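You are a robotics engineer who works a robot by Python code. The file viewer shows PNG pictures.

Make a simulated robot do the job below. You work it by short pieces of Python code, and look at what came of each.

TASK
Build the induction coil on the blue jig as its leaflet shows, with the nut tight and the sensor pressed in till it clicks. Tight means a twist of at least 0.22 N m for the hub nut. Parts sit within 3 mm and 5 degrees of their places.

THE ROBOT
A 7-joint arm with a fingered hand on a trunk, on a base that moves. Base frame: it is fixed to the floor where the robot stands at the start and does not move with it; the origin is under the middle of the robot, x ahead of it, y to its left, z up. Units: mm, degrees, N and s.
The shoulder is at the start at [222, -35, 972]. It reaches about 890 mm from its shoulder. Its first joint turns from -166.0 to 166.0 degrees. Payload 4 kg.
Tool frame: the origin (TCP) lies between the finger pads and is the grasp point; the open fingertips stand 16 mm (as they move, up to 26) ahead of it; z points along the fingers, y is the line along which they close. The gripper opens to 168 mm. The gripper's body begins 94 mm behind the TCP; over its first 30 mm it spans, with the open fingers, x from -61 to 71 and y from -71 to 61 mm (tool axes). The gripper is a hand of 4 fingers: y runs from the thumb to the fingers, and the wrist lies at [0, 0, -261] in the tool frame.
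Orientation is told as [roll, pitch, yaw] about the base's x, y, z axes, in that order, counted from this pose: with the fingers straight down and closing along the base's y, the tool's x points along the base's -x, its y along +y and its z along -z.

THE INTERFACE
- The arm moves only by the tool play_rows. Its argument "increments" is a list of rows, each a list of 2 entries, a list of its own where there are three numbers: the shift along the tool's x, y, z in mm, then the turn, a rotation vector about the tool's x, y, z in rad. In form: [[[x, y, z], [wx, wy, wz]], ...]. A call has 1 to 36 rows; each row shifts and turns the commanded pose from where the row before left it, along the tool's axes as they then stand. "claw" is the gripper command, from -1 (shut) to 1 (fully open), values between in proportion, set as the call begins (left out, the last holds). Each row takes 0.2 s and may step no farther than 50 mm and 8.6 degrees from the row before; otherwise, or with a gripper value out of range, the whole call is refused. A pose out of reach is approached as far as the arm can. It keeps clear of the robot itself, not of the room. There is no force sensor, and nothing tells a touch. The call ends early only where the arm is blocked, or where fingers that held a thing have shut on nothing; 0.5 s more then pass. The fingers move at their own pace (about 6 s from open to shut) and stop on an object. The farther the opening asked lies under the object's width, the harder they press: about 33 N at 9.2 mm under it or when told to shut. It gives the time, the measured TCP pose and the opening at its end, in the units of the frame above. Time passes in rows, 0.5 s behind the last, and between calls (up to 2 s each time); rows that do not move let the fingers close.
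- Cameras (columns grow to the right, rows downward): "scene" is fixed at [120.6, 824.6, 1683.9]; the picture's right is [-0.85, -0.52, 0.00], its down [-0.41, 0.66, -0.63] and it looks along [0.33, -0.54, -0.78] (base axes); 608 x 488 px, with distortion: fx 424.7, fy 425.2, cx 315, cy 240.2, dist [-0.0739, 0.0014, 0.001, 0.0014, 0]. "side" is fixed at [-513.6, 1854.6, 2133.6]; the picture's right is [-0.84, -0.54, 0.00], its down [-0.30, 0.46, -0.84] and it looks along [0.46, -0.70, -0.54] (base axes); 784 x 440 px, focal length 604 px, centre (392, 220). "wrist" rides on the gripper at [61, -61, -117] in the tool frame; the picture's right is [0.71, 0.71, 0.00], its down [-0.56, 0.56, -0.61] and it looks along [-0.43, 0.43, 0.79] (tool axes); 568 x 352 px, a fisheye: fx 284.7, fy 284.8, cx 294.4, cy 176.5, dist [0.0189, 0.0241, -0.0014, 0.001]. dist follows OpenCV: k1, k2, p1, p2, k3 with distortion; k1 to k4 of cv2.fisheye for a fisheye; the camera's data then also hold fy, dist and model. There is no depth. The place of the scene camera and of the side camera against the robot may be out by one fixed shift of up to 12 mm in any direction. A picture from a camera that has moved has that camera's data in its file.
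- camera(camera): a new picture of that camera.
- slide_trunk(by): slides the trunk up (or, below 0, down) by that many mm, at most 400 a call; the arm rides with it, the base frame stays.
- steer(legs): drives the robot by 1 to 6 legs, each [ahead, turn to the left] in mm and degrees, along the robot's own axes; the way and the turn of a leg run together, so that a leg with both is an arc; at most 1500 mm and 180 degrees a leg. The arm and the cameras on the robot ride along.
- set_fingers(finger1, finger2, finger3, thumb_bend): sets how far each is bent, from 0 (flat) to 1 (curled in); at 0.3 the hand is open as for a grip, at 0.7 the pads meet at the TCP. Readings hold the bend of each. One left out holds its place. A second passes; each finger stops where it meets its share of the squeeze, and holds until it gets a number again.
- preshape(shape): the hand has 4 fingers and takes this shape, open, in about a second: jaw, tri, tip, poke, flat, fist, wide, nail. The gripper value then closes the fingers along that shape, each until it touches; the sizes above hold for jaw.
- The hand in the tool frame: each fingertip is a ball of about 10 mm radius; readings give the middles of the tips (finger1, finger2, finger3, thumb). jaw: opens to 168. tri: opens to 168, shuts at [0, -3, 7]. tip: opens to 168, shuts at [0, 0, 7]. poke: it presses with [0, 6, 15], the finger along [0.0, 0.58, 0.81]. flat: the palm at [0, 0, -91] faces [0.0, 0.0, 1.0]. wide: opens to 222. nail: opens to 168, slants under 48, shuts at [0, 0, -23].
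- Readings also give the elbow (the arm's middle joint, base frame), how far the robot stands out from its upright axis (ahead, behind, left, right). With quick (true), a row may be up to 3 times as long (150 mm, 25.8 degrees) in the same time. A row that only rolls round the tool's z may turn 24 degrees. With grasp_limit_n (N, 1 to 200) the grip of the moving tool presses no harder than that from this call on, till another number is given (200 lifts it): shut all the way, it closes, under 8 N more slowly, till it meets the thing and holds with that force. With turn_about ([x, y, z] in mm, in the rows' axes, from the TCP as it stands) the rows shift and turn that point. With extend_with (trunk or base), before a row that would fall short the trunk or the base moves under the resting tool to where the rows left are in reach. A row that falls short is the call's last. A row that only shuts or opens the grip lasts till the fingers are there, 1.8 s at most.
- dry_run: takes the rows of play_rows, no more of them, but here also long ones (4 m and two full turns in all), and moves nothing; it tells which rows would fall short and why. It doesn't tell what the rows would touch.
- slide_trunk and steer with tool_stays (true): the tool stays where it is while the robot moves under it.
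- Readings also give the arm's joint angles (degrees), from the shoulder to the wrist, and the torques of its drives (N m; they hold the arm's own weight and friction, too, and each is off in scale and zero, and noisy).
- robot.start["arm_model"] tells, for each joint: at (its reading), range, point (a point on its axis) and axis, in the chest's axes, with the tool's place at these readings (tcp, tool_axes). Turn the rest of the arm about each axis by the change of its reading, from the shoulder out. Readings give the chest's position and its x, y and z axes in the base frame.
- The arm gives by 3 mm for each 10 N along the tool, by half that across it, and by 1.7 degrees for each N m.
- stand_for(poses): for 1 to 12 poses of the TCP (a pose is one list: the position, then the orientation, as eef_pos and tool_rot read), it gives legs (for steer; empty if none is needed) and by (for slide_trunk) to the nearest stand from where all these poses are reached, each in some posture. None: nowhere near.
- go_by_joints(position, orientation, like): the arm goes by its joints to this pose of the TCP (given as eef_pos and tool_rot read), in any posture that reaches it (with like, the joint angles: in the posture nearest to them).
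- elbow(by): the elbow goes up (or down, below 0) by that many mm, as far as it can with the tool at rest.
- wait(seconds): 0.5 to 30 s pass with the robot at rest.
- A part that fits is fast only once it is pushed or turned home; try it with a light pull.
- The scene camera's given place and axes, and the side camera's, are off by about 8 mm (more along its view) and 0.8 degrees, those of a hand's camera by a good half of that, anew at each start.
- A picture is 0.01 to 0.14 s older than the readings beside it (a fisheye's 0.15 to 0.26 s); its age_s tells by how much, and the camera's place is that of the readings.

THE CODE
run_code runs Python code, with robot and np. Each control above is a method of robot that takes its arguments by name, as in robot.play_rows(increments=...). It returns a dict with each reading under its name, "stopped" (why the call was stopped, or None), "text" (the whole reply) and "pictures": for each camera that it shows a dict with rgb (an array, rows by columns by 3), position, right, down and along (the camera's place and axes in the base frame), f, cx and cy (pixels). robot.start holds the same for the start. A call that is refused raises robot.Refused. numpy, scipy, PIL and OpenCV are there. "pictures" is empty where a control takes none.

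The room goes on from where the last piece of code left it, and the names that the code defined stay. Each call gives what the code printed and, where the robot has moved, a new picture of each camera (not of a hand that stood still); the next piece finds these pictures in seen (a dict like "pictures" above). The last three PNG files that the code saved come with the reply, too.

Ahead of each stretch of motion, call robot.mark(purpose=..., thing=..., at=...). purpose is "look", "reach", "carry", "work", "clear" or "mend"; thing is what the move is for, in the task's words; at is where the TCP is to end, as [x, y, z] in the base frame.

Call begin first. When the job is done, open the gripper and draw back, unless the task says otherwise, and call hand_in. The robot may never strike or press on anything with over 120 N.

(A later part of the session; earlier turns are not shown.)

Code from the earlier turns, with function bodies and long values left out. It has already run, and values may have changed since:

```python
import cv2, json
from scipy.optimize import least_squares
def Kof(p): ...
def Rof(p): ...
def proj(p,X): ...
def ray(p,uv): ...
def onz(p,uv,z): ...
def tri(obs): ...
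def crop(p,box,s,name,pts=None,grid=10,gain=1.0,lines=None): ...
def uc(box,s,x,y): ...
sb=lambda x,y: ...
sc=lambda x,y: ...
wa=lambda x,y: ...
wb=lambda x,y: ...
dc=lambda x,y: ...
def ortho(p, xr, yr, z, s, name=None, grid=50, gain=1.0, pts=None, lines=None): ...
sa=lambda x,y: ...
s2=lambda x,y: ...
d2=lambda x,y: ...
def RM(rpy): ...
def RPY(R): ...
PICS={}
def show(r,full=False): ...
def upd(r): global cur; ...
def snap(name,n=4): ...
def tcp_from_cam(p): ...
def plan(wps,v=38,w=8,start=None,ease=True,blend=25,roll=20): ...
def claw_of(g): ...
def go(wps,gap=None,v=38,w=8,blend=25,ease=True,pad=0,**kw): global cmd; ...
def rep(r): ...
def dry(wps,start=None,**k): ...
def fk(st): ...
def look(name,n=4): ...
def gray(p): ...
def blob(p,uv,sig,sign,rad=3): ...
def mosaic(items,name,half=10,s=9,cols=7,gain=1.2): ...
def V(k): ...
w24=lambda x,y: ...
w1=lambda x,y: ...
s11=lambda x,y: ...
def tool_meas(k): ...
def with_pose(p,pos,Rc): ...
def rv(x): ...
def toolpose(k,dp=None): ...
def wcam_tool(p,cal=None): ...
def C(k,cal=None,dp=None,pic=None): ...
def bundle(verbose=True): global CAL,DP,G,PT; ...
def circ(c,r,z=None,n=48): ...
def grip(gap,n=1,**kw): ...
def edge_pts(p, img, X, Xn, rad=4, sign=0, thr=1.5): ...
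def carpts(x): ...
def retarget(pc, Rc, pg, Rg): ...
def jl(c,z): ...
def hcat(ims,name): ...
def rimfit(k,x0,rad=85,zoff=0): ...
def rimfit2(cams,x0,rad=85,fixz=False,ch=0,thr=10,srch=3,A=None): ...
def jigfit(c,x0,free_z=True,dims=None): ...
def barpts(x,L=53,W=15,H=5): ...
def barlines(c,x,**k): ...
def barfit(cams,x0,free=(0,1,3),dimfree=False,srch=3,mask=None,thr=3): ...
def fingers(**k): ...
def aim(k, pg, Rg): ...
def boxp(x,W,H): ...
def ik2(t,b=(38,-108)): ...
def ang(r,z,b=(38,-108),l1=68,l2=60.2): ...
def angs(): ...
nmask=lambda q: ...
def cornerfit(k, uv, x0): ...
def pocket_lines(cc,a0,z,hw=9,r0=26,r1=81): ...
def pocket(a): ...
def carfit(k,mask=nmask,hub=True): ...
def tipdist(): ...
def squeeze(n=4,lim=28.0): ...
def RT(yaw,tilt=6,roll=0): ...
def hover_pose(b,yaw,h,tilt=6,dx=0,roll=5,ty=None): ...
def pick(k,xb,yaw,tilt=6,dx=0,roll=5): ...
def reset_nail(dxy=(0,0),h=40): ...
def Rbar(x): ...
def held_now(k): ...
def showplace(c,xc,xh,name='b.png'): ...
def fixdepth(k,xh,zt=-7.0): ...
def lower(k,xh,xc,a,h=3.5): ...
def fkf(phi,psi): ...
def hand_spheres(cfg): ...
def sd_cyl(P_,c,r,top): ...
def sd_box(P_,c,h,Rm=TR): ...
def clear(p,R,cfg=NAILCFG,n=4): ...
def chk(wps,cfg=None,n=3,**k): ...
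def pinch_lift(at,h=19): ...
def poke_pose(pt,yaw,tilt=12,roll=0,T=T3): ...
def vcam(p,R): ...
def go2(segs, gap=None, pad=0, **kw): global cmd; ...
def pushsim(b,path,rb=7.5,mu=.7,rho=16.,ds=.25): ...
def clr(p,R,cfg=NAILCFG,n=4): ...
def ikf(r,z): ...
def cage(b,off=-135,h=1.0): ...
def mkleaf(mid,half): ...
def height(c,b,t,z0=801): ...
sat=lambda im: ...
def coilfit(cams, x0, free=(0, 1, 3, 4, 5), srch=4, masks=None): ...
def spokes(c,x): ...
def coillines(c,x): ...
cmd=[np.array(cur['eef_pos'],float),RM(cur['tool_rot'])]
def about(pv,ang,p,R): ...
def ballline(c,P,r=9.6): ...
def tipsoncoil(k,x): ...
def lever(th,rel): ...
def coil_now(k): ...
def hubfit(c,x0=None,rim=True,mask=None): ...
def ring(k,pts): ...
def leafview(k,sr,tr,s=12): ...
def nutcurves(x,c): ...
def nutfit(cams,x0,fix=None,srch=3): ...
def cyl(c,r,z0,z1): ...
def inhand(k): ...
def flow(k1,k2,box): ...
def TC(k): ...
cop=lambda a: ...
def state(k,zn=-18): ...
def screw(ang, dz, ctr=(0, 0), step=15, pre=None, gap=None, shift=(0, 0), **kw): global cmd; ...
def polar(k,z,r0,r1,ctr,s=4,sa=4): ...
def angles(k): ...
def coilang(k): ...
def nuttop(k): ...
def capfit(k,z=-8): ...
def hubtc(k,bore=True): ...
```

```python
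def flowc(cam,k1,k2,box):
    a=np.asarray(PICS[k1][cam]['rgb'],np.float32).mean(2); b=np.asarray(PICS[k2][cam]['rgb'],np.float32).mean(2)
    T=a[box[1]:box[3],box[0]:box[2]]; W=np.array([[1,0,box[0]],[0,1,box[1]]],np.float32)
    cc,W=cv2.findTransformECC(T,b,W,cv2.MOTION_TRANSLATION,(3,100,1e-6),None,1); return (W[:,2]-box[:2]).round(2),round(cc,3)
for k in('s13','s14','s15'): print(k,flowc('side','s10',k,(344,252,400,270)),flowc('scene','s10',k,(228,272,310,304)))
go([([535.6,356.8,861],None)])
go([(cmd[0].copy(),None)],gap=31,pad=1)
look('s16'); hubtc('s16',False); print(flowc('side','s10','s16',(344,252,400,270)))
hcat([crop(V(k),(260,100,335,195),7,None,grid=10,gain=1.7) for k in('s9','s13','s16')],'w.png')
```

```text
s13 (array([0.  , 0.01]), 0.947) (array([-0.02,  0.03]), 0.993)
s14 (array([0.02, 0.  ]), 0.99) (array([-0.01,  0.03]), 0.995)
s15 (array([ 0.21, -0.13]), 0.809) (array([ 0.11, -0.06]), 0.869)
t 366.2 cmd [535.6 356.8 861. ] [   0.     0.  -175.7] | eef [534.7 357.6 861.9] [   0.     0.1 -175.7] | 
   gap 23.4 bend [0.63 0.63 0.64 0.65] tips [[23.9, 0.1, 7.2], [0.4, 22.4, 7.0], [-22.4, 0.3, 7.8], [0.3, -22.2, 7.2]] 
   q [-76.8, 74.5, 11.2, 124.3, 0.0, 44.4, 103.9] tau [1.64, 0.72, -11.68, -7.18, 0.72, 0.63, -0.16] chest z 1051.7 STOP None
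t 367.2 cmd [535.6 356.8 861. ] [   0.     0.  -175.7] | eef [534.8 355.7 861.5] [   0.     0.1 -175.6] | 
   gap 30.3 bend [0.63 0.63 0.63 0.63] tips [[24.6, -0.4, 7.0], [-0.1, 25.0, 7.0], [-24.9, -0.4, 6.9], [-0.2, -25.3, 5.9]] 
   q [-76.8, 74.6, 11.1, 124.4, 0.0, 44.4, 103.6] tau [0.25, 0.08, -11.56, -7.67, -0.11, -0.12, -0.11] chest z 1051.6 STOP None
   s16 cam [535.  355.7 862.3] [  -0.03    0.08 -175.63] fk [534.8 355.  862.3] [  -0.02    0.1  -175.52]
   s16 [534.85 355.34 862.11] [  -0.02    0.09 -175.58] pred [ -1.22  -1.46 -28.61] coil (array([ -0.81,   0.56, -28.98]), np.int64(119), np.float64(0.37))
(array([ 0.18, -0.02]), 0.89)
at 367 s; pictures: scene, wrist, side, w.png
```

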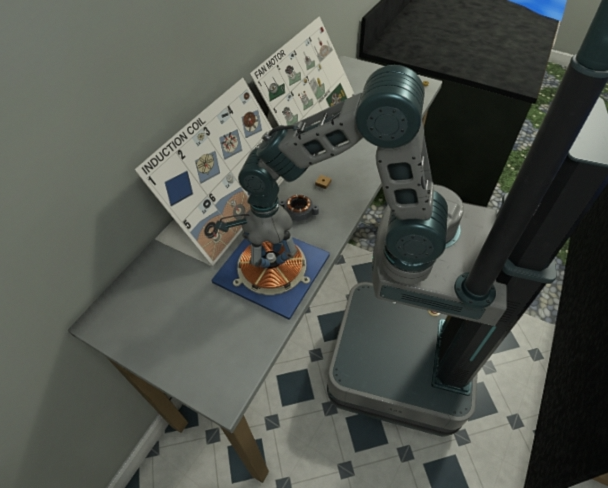

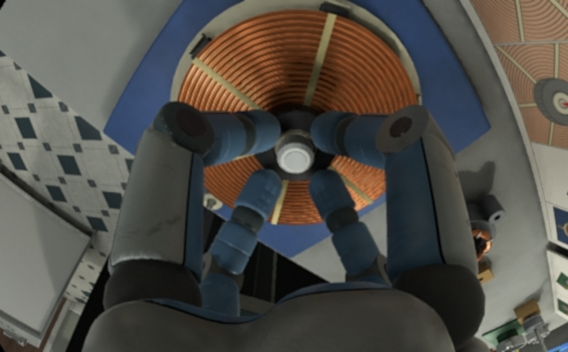

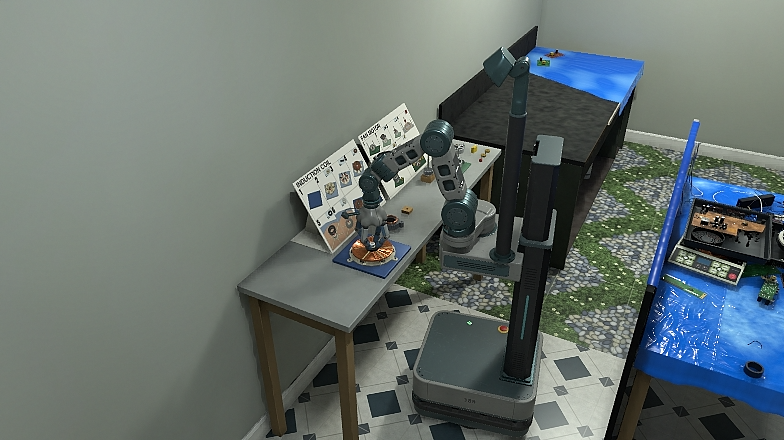

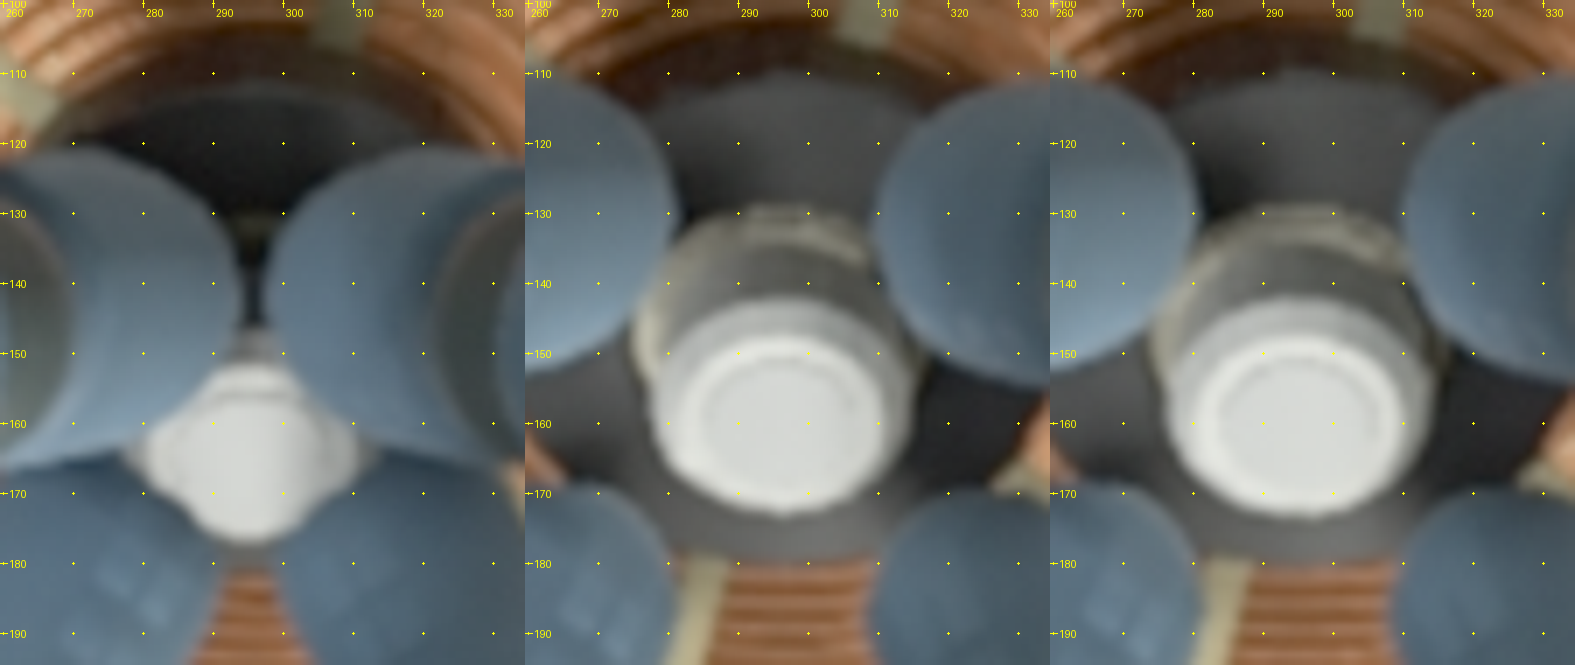

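```python
go([([536.2,357.7,862.4],None)],pad=1)
look('s17'); hubtc('s17',False)
grip(0,2)
look('s18'); hubtc('s18',False)
hcat([crop(V(k),(260,100,335,195),7,None,grid=10,gain=1.7) for k in('s9','s17','s18')],'w.png')
```

```text
t 367.7 cmd [536.2 357.7 862.4] [   0.     0.  -175.7] | eef [535.7 357.3 862.3] [   0.     0.1 -175.6] | 
   gap 30.4 bend [0.62 0.63 0.63 0.63] tips [[24.6, -0.4, 7.0], [-0.1, 25.0, 7.0], [-24.9, -0.4, 6.9], [-0.2, -25.3, 5.9]] 
   q [-76.8, 74.4, 11.2, 124.1, 0.0, 44.7, 103.9] tau [0.03, 0.2, -11.68, -7.69, -0.08, -0.1, -0.09] chest z 1051.6 STOP None
   s17 cam [534.6 356.6 862. ] [   0.04    0.13 -175.54] fk [535.1 356.2 862.9] [   0.01    0.   -175.62]
   s17 [535.13 356.58 862.55] [   0.01    0.08 -175.59] pred [ -0.86  -0.25 -29.05] coil (array([ -0.48,   1.53, -29.56]), np.int64(122), np.float64(0.38))
t 369.3 cmd [536.2 357.7 862.4] [   0.     0.  -175.7] | eef [535.7 357.8 862.2] [   0.     0.1 -175.6] | 
   gap 17.9 bend [0.67 0.66 0.67 0.66] tips [[17.1, -0.4, 4.7], [-0.1, 17.7, 5.9], [-16.4, -0.6, 5.7], [0.5, -14.8, 6.6]] 
   q [-76.8, 74.4, 11.2, 124.1, 0.0, 44.6, 103.9] tau [0.71, 0.98, -11.91, -7.19, 0.47, 0.18, -0.09] chest z 1051.6 STOP None
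   s18 cam [534.6 357.  861.9] [   0.02    0.14 -175.53] fk [535.5 356.6 862.9] [  -0.01    0.1  -175.6 ]
   s18 [535.33 357.02 862.46] [   0.      0.11 -175.58] pred [ -0.6    0.17 -28.96] coil (array([ -0.59,   2.79, -29.45]), np.int64(120), np.float64(0.51))
at 369 s; pictures: scene, wrist, side, w.png
```

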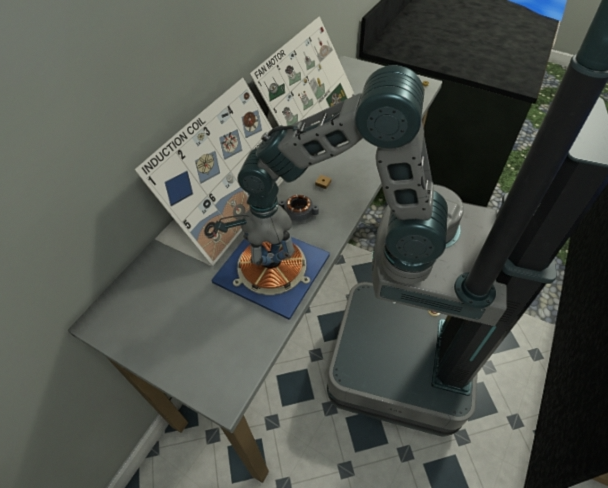

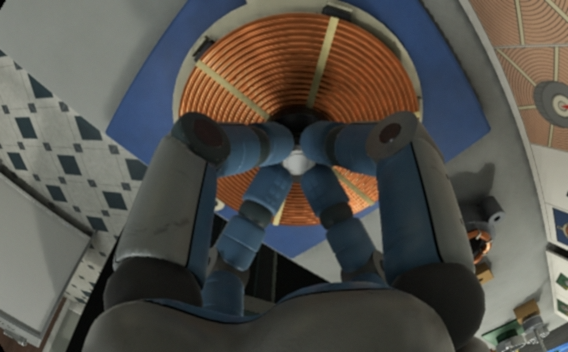

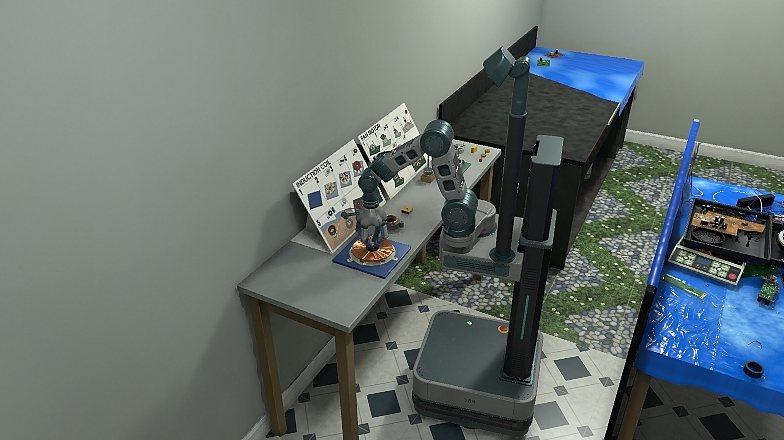

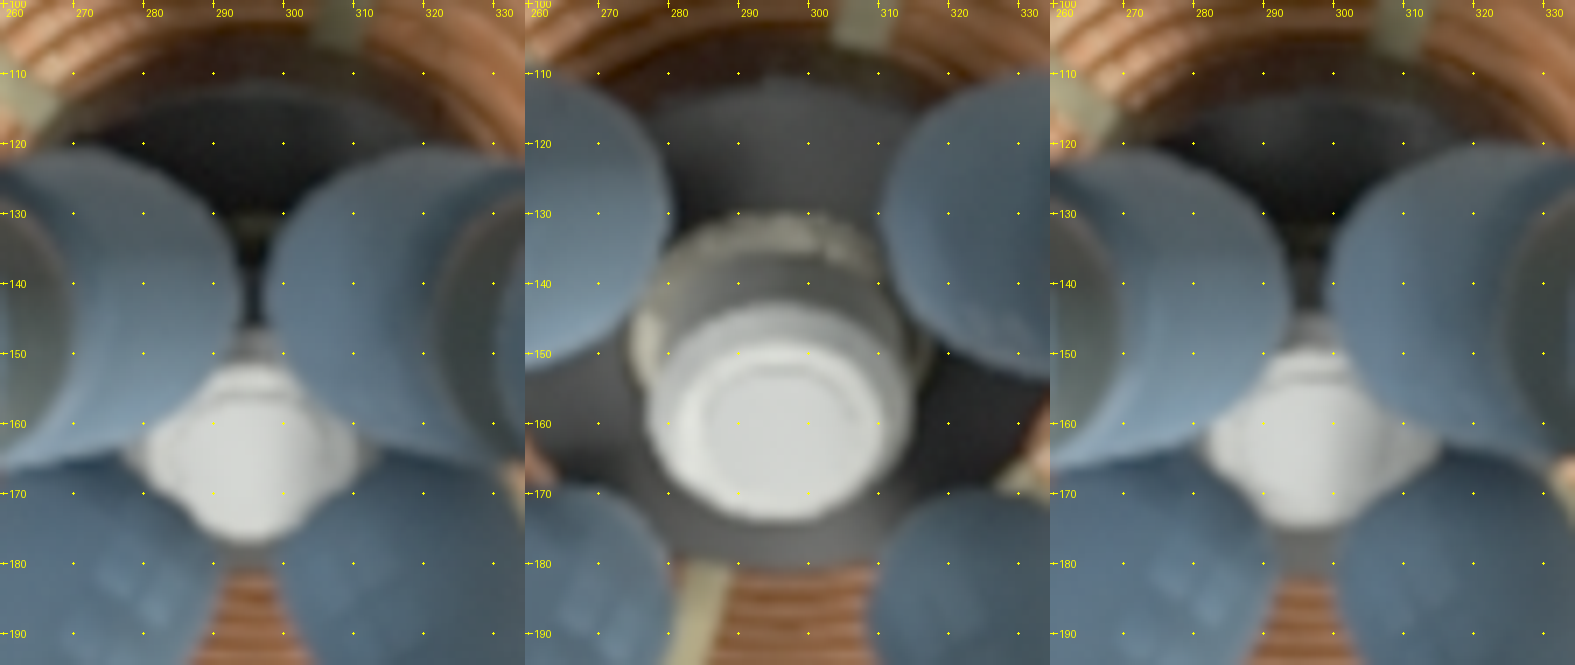

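```python
go([([536.2,357.5,865.6],None)],v=2,pad=1)
look('s19'); hubtc('s19',False)
print(flowc('side','s18','s19',(344,252,400,270)),flowc('scene','s18','s19',(228,272,310,304)))
print('cap',flow('s18','s19',(288,146,305,158)),'coil',flow('s18','s19',(270,70,325,104)))
hcat([crop(V(k),(260,100,335,195),8,None,grid=10,gain=1.7) for k in('s18','s19')],'w.png')
```

```text
t 370.6 cmd [536.2 357.5 865.6] [   0.     0.  -175.7] | eef [536.2 356.9 866.9] [   0.     0.  -175.6] | 
   gap 16.7 bend [0.7  0.69 0.69 0.67] tips [[13.5, -0.3, 4.0], [-0.2, 14.5, 3.7], [-12.8, -0.1, 3.9], [-0.6, -13.4, 5.0]] 
   q [-76.7, 74.2, 10.7, 123.7, 0.0, 45.6, 103.9] tau [0.31, 0.44, -11.44, -7.26, 0.04, -0.11, -0.1] chest z 1051.6 STOP None
   s19 cam [536.3 357.1 867.8] [  -0.06    0.11 -175.55] fk [535.7 356.9 867.3] [   0.01    0.01 -175.52]
   s19 [535.98 356.97 867.34] [  -0.02    0.04 -175.56] pred [  0.01   0.08 -33.84] coil (array([  0.47,   2.22, -34.46]), np.int64(114), np.float64(0.46))
(array([-0.01, -0.  ]), 0.997) (array([-0.02, -0.01]), 0.999)
cap (array([ 0.4 , -0.92]), 0.768) coil (array([-1.14, -2.7 ]), 0.828)
at 371 s; pictures: scene, wrist, side, w.png
```

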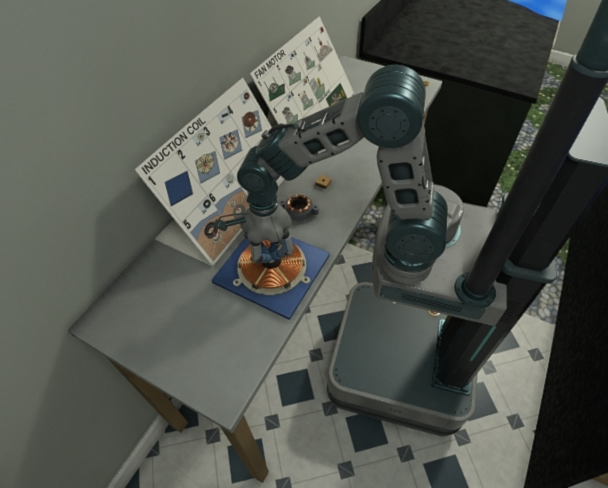

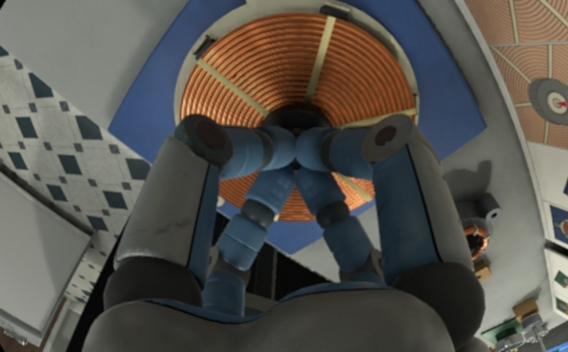

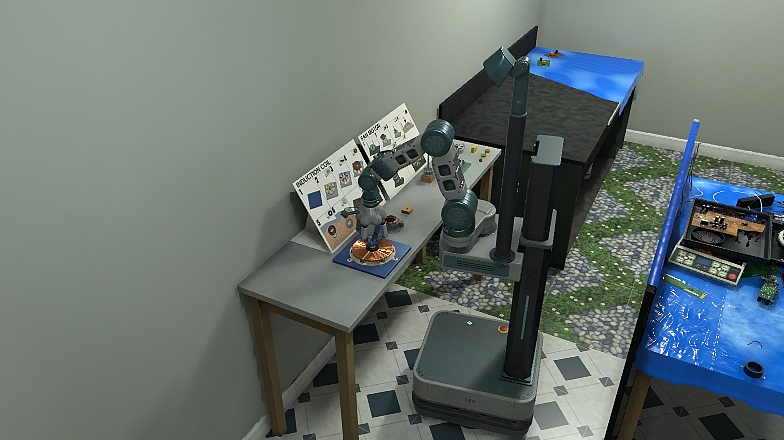

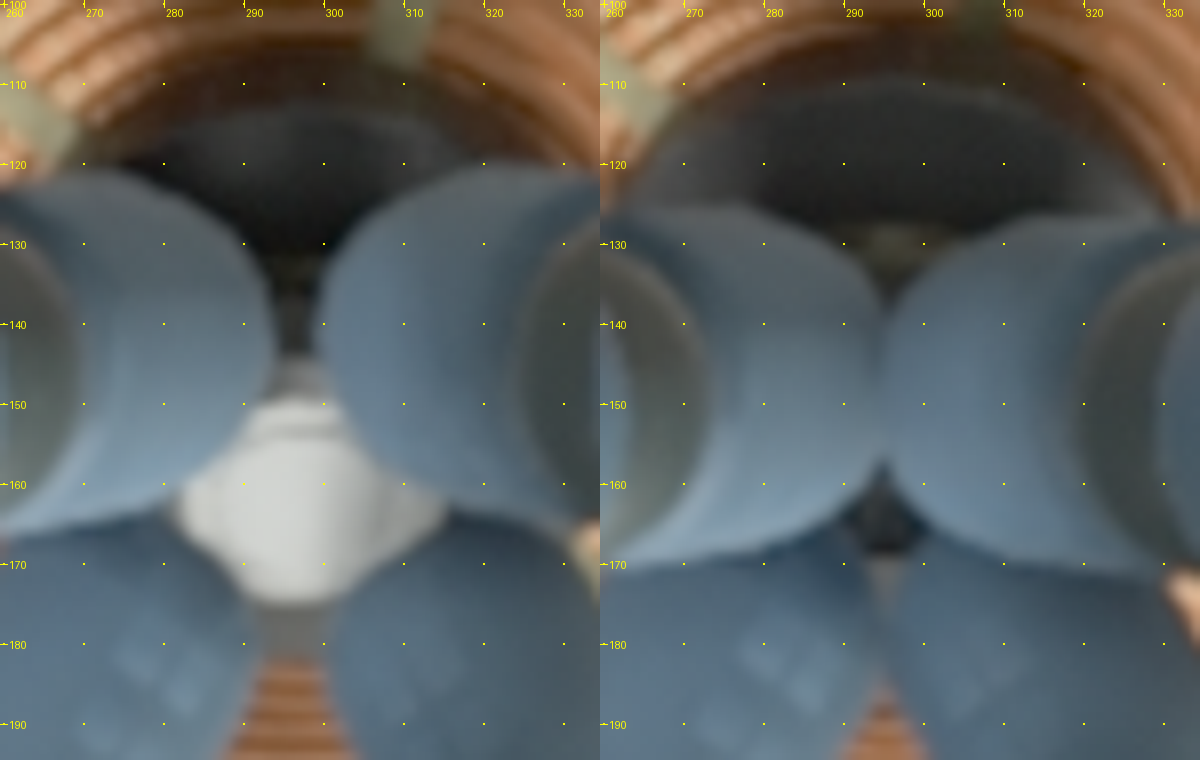

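```python
go([([536.2,357.5,868.6],None)],v=2,pad=1)
look('s20'); hubtc('s20',False)
print(flowc('side','s19','s20',(344,252,400,270)),flowc('scene','s19','s20',(228,272,310,304)))
hcat([crop(V(k),(260,100,335,195),8,None,grid=10,gain=2) for k in('s19','s20')],'w.png')
```

```text
t 371.9 cmd [536.2 357.5 868.6] [   0.     0.  -175.7] | eef [535.8 356.9 868.6] [   0.     0.1 -175.6] | 
   gap 5.9 bend [0.69 0.69 0.69 0.69] tips [[13.6, 0.0, 5.3], [-0.3, 14.1, 5.4], [-12.8, -0.4, 5.9], [0.2, -11.5, 6.7]] 
   q [-76.6, 74.2, 10.2, 123.6, 0.0, 46.1, 103.9] tau [0.35, 0.19, -10.89, -7.23, -0.03, -0.06, -0.1] chest z 1051.6 STOP None
   s20 cam [535.4 358.1 868.9] [  -0.02    0.11 -175.6 ] fk [536.2 356.4 870.5] [  -0.03    0.11 -175.62]
   s20 [535.87 356.94 869.62] [  -0.02    0.11 -175.6 ] pred [ -0.06   0.06 -36.12] coil (array([  0.33,   2.47, -36.19]), np.int64(121), np.float64(0.43))
(array([ 0., -0.]), 0.999) (array([-0.01, -0.  ]), 1.0)
at 372 s; pictures: scene, wrist, side, w.png
```

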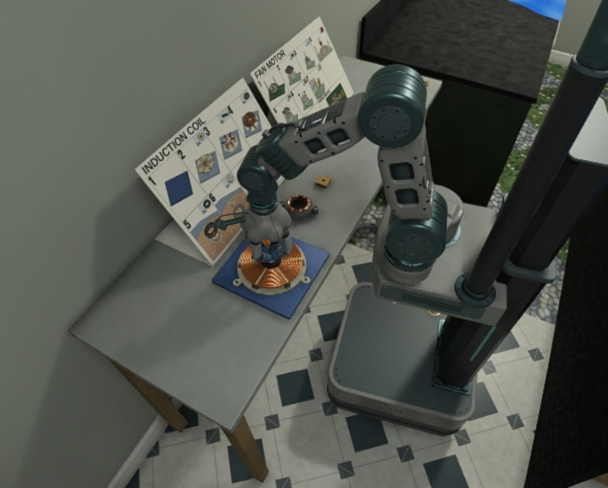

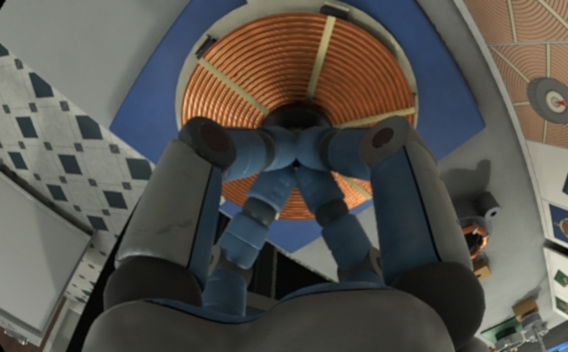

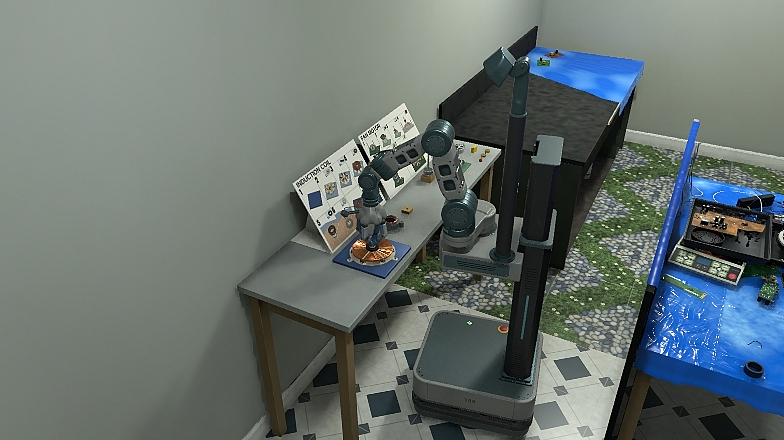

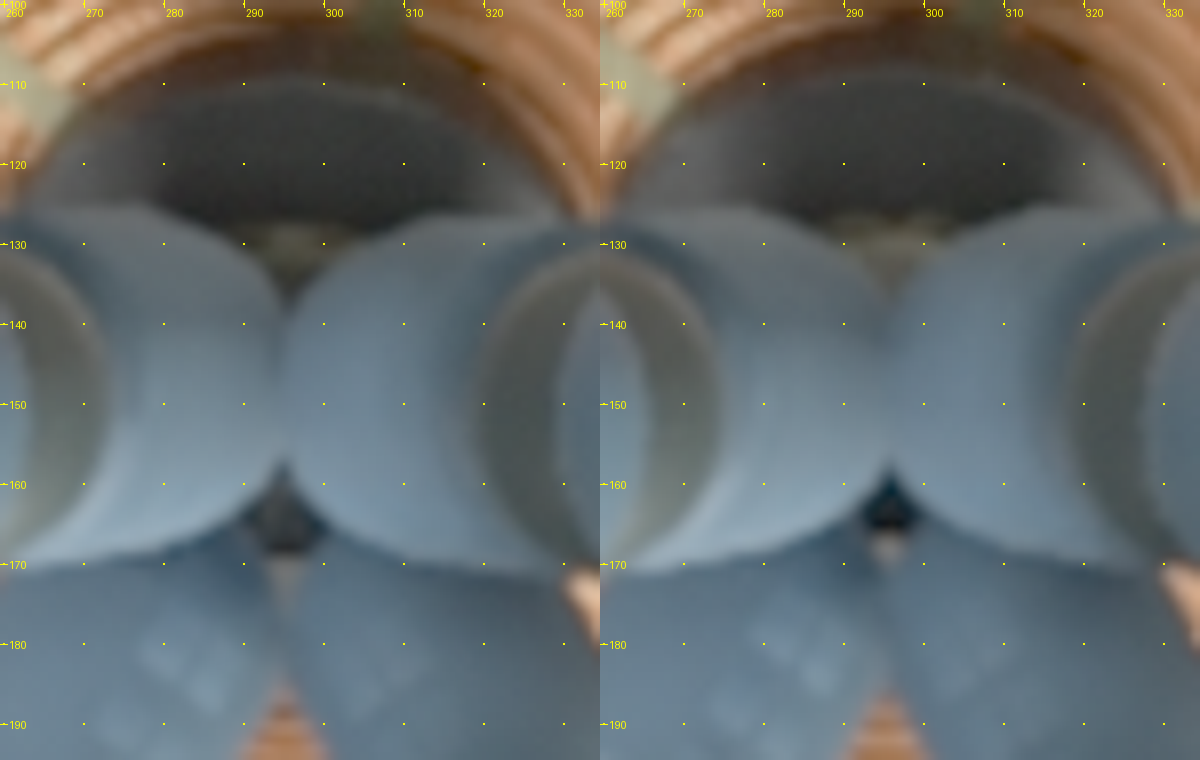

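```python
robot.mark(purpose='clear',thing='sensor',at=[530,355,980])
go([([536.2,357.5,874],None)],gap=90,v=3,pad=1,grasp_limit_n=200)
look('s21'); hubtc('s21',False)
def capheight(k,guess):
    c=TC(k); im=np.asarray(c['rgb'],float); g=im[...,1]; cp=cop(im); d=np.radians
    zc=rimfit2([c],[0,1.5,guess],75.5,ch=cop,thr=12)[0]; zn=zc[2]+1.1+8.8
    nut=rimfit2([c],[zc[0],zc[1]-.7,zn],12.3,fixz=True,ch=1,thr=3,A=np.arange(225-60,225+61,5.),srch=2.5)[0]
    A=d(np.arange(45-75,45+76,5.)); pts=lambda x,A:np.c_[nut[0]+x[1]+10.1*np.cos(A),nut[1]-x[1]+10.1*np.sin(A),0*A+zn+x[0]]; x=np.array([10.,0])
    for it in range(4):
        e,n,ok=edge_pts(c,g,pts(x,A),pts(x,A+.01),rad=4,thr=6)
        x=least_squares(lambda x:((proj(c,pts(x,A))-e)*n).sum(1)[ok],x,loss='cauchy',f_scale=.4).x
    print(k,'nut hole',nut,'cap shoulder over nut top',x.round(2),ok.sum())
for k,z in(('s10',-28),('s13',-30),('s16',-29),('s17',-29.5),('s21',-42)): capheight(k,z)
hcat([crop(V(k),(260,95,335,190),7,None,grid=10,gain=1.5) for k in('s10','s17','s21')],'w.png')
```

```text
t 372.8 cmd [536.2 357.5 874. ] [   0.     0.  -175.7] | eef [535.7 358.2 875.4] [   0.     0.1 -175.6] | 
   gap 90.0 bend [0.49 0.49 0.49 0.49] tips [[53.8, 0.2, 7.1], [0.1, 54.8, 7.6], [-53.9, -0.4, 7.3], [0.4, -54.1, 7.5]] 
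   q [-76.5, 74.0, 9.6, 123.2, 0.0, 47.2, 104.0] tau [-0.22, 0.2, -11.77, -7.5, -0.07, -0.15, -0.08] chest z 1051.6 STOP None
   s21 cam [537.6 358.  875.5] [  -0.03    0.12 -175.56] fk [536.2 357.  875.4] [   0.      0.01 -175.61]
   s21 [536.42 357.57 875.41] [  -0.01    0.08 -175.59] pred [  0.53   0.64 -41.91] coil (array([  1.89,   2.3 , -41.85]), np.int64(142), np.float64(0.3))
s10 nut hole [  0.12   0.82 -17.92] cap shoulder over nut top [11.8   0.14] 31
s13 nut hole [ -0.07   0.61 -20.68] cap shoulder over nut top [10.46  0.04] 31
s16 nut hole [ -0.5   -0.33 -19.1 ] cap shoulder over nut top [10.56  0.18] 31
s17 nut hole [ -0.     0.59 -19.69] cap shoulder over nut top [10.26  0.21] 31
s21 nut hole [  2.38   1.59 -32.  ] cap shoulder over nut top [10.55 -0.06] 31
at 373 s; pictures: scene, wrist, side, w.png
```

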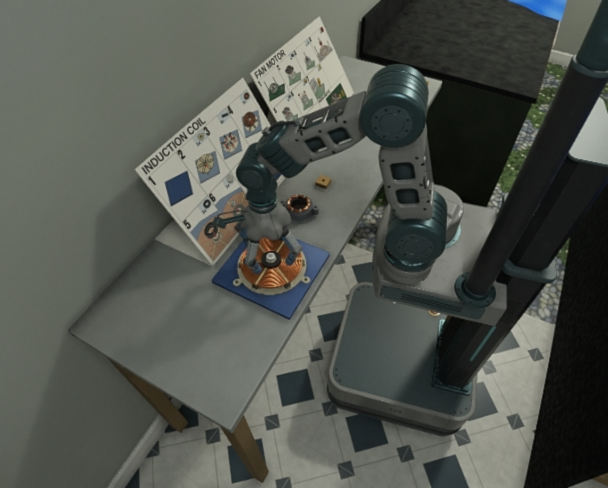

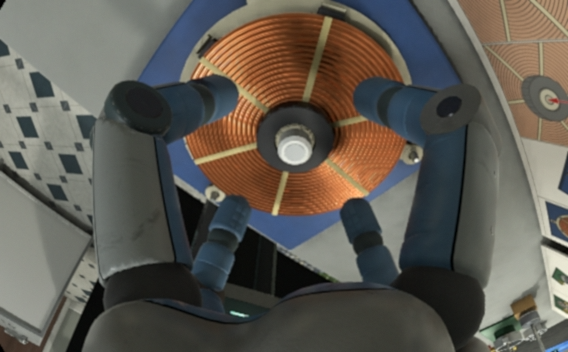

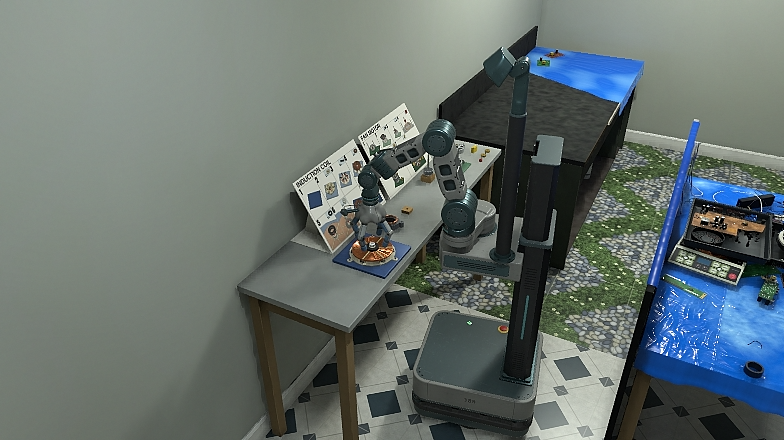

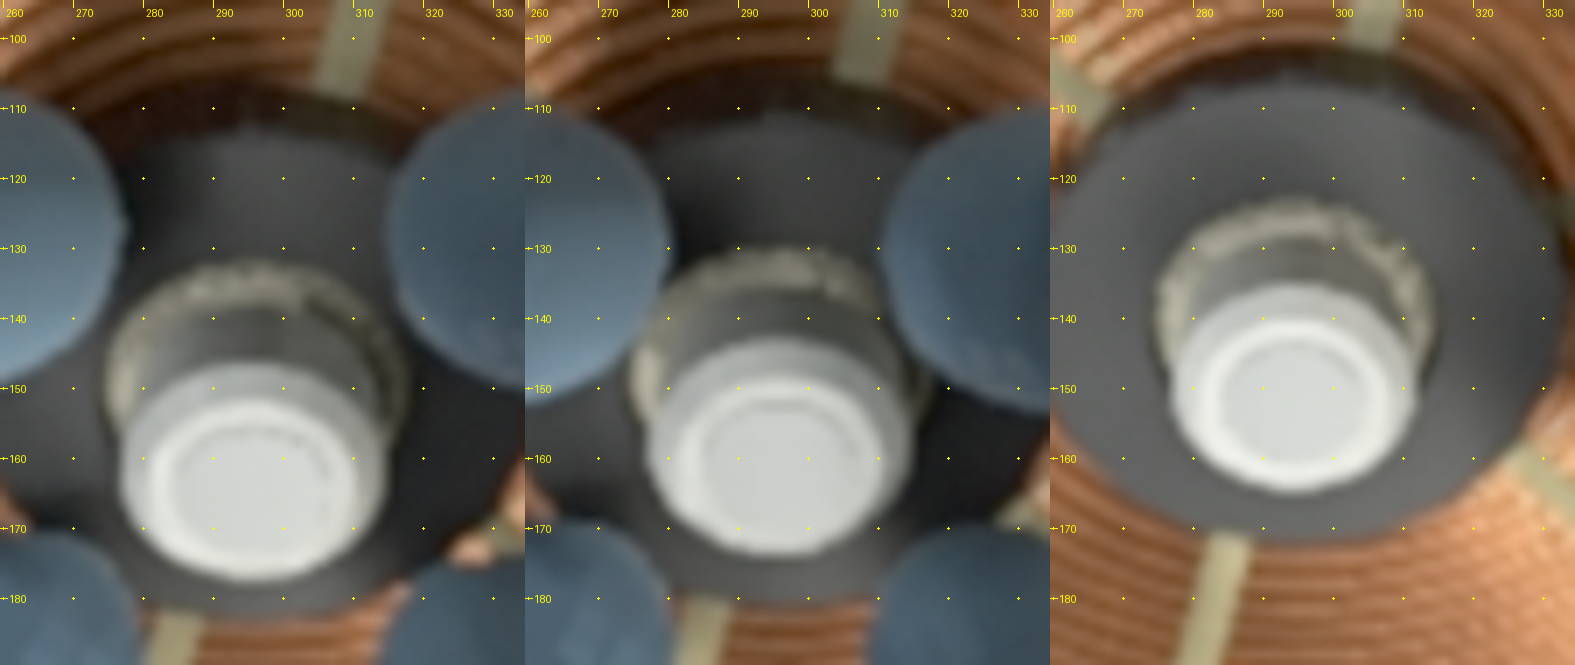

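```python
wps=[([530,355,980],None)]
chk(wps,[ikf(94,7)]*4,n=4); dry(wps)
go(wps,gap=168,pad=1)
look('end'); print(coilang('s21'),coilang('end'))
crop(V('end'),(190,0,400,190),6,'w.png',grid=0,gain=1.2)
hcat([crop(V('S'),(60,0,460,420),2,None,grid=0,gain=1.3),crop(PICS['end']['scene'],(60,0,460,420),2,None,grid=0,gain=1.3)],'s.png')
hcat([ortho(C('S',pic=k),(400,680),(215,495),815,2.4,grid=50,gain=1.3) for k in('m1','end')],'o.png')
```

```text
4 [(45.7, 'coil', 'f1tip', 0), (63.9, 'bjig', 'f1tip', 0), (69.8, 'leaf1', 'f1tip', 0), (71.9, 'nut', 'f1tip', 0)]
4 every row is in reach
fingertips at the last pose, as now bent (base frame): [[583.0, 359.0, 974.0], [534.0, 301.0, 974.0], [476.0, 351.0, 974.0], [525.0, 409.0, 974.0]]
t 374.0 cmd [530. 355. 980.] [   0.     0.  -175.7] | eef [529.2 355.4 981.3] [   0.     0.2 -175.6] | 
   gap 167.3 bend [0.3  0.3  0.3  0.29] tips [[94.5, 0.2, 6.6], [-0.1, 94.0, 7.0], [-93.8, 0.0, 5.6], [-0.4, -93.6, 6.2]] 
   q [-74.8, 72.0, -3.3, 115.1, 0.1, 68.0, 104.2] tau [0.92, -0.32, -8.97, -9.49, 0.0, -0.02, -0.07] chest z 1051.6 STOP None
   end cam [528.8 355.1 981.2] [  -0.06    0.22 -175.54] fk [528.6 354.3 981.9] [  -0.01    0.21 -175.6 ]
   spokes 36.44 pockets [34.2, 34.6]
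code180:9: RuntimeWarning: Mean of empty slice.
  i=np.arange((a-11)*4,(a+11)*4+1); v=P_[i%1440]; w=v<(np.percentile(v,85)+np.percentile(v,15))/2; out.append(round(float(i[w].mean()/4%60),1))
numpy/_core/_methods.py:144: RuntimeWarning: invalid value encountered in scalar divide
  ret = ret.dtype.type(ret / rcount)
   spokes 36.54 pockets [nan, 36.5]
(36.44, [34.2, 34.6]) (36.54, [nan, 36.5])
at 374 s; pictures: scene, wrist, side, w.png, s.png, o.png
```

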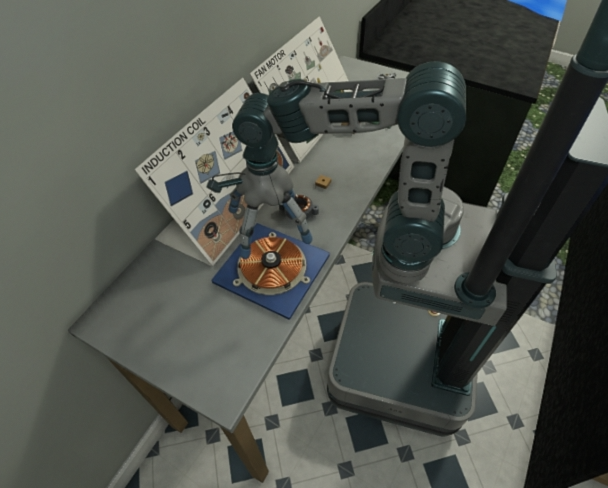

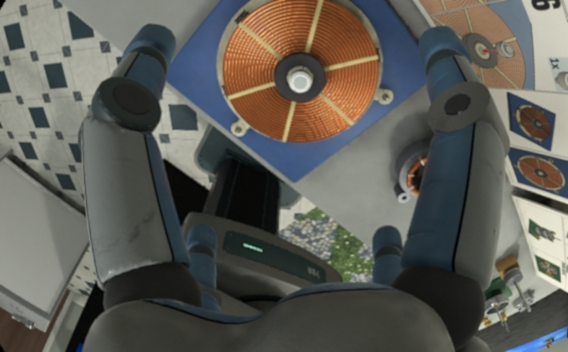

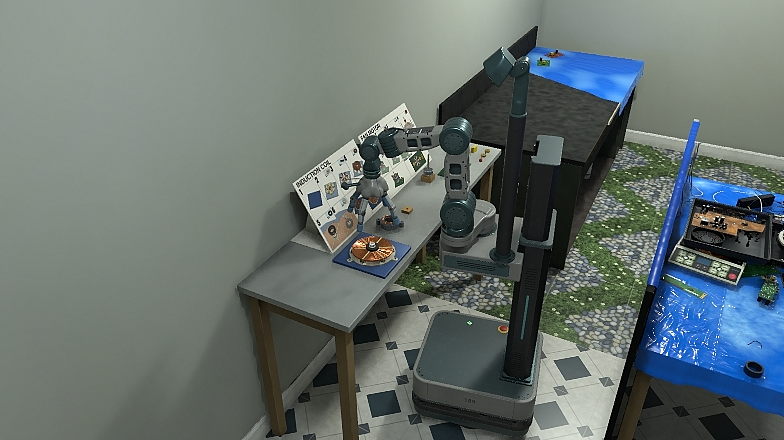

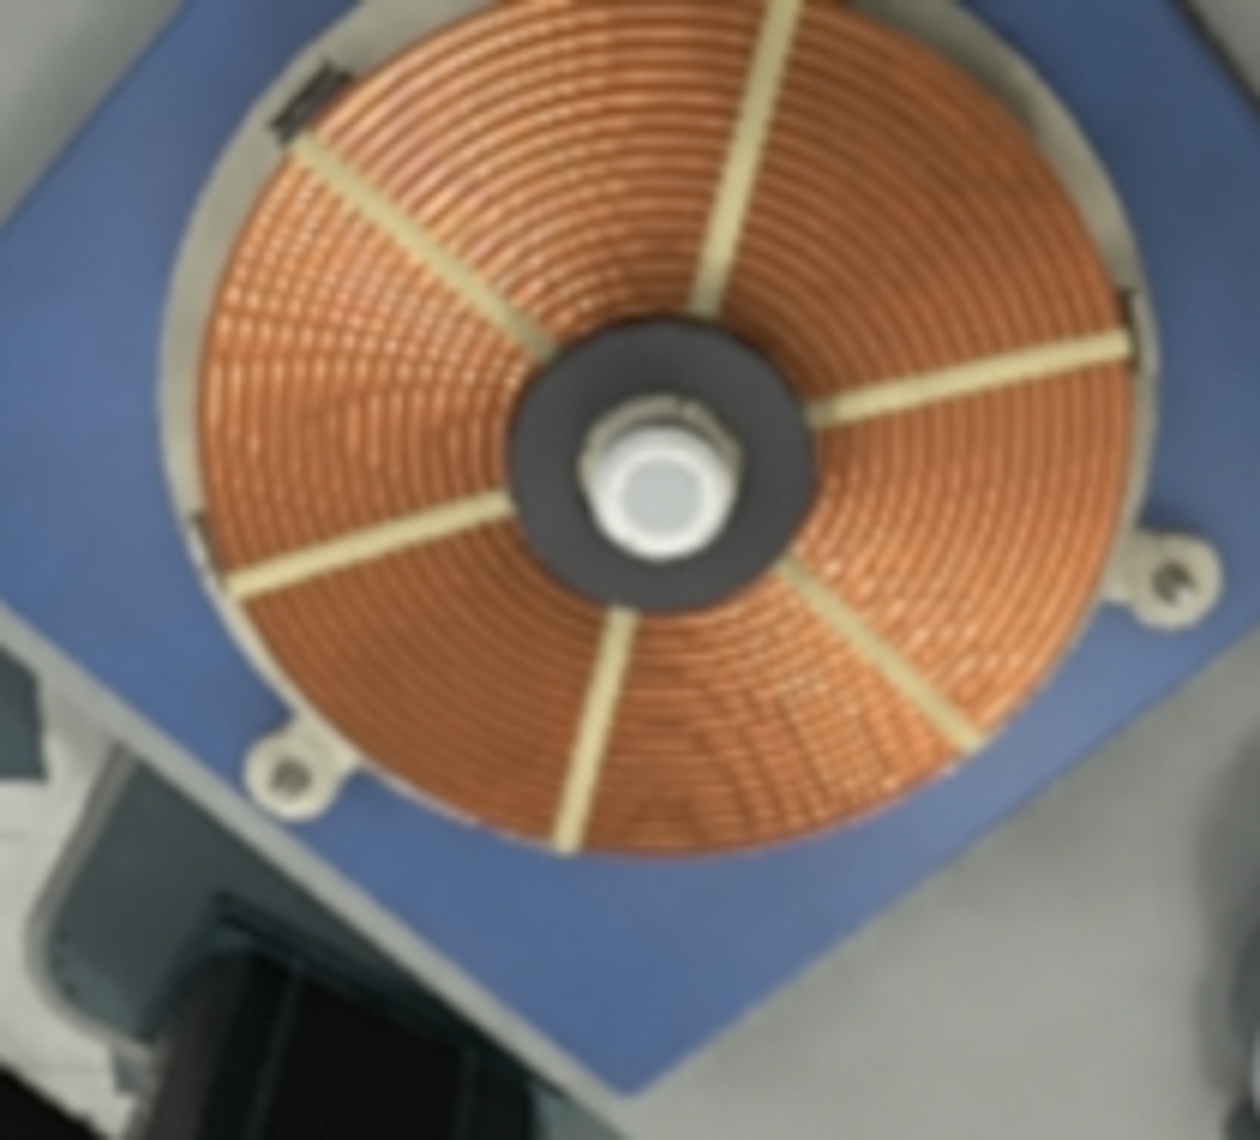

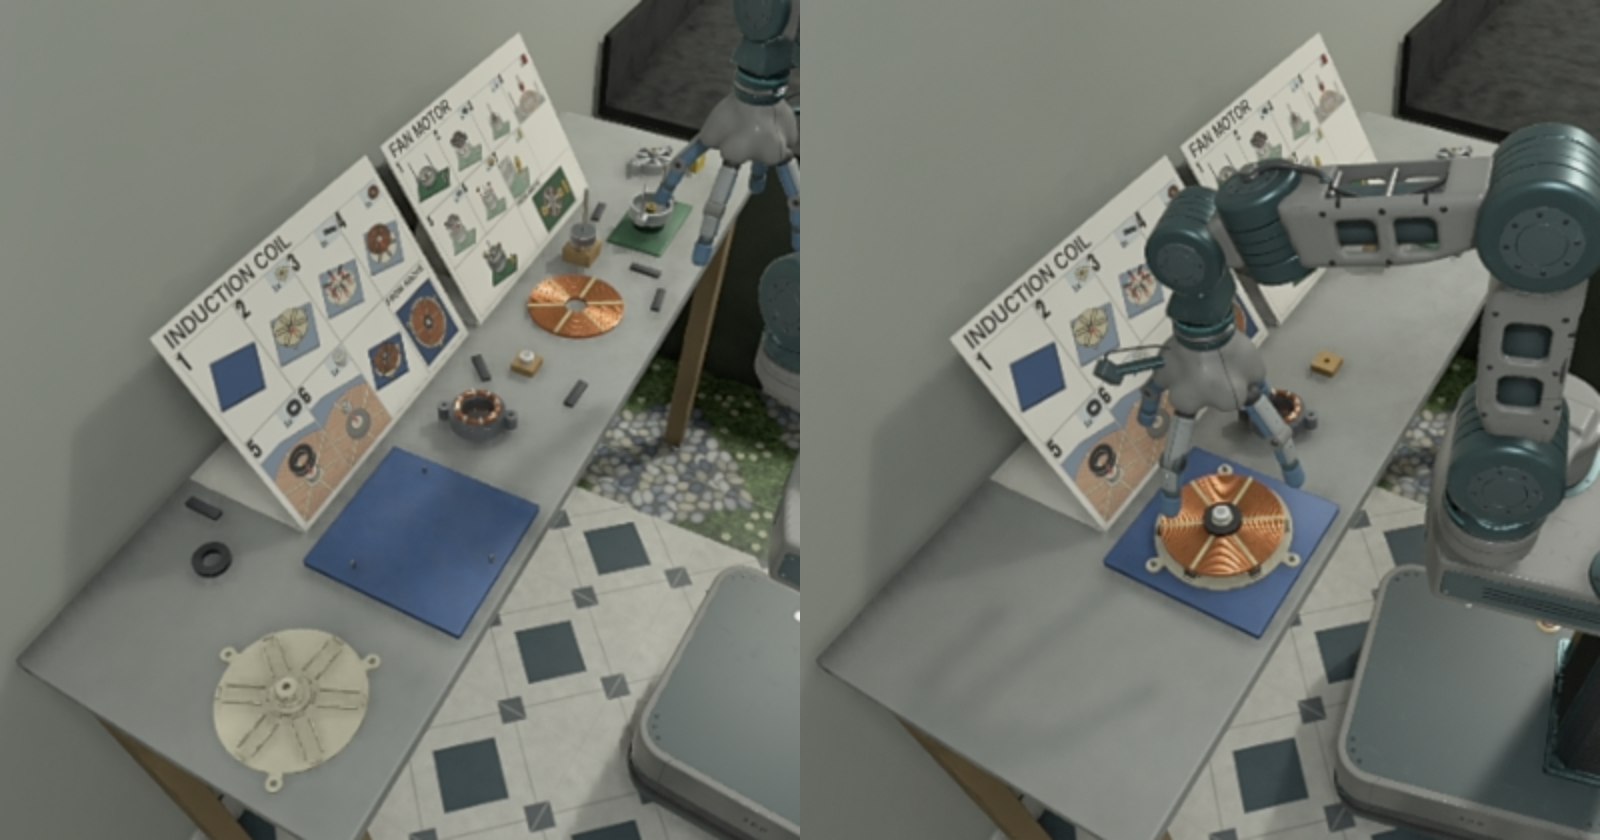

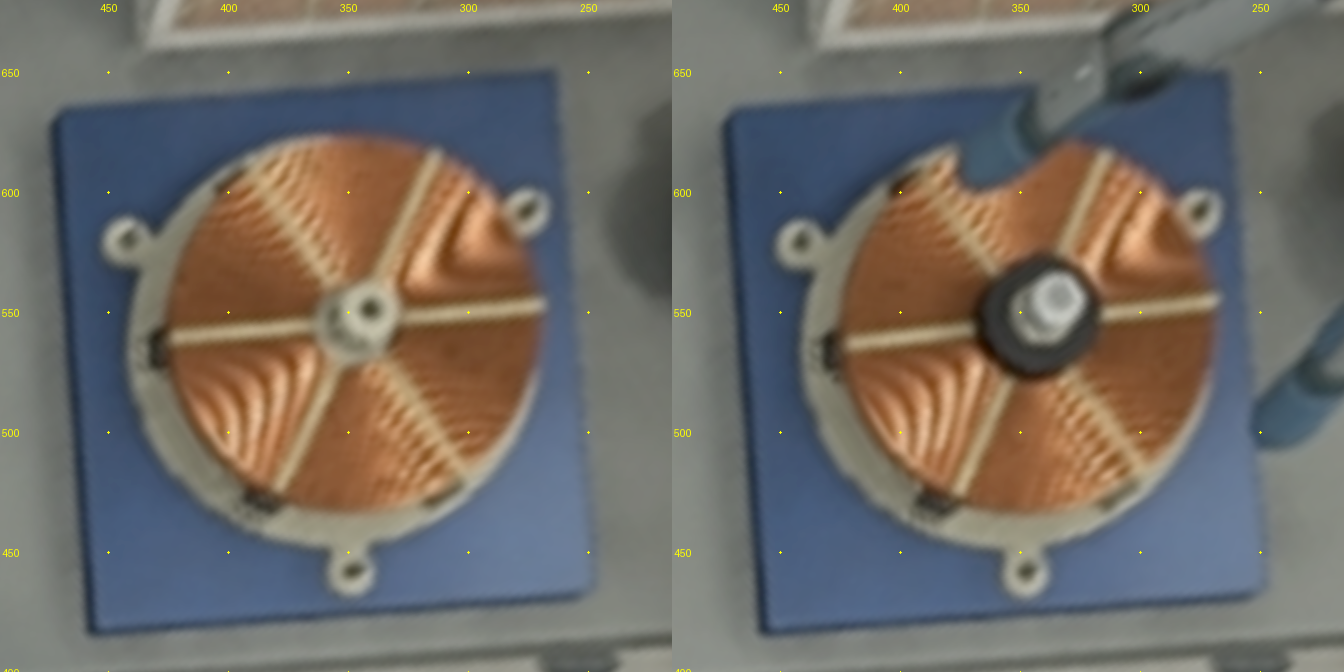

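Request:
hand_in()

```text
Handed in.
```

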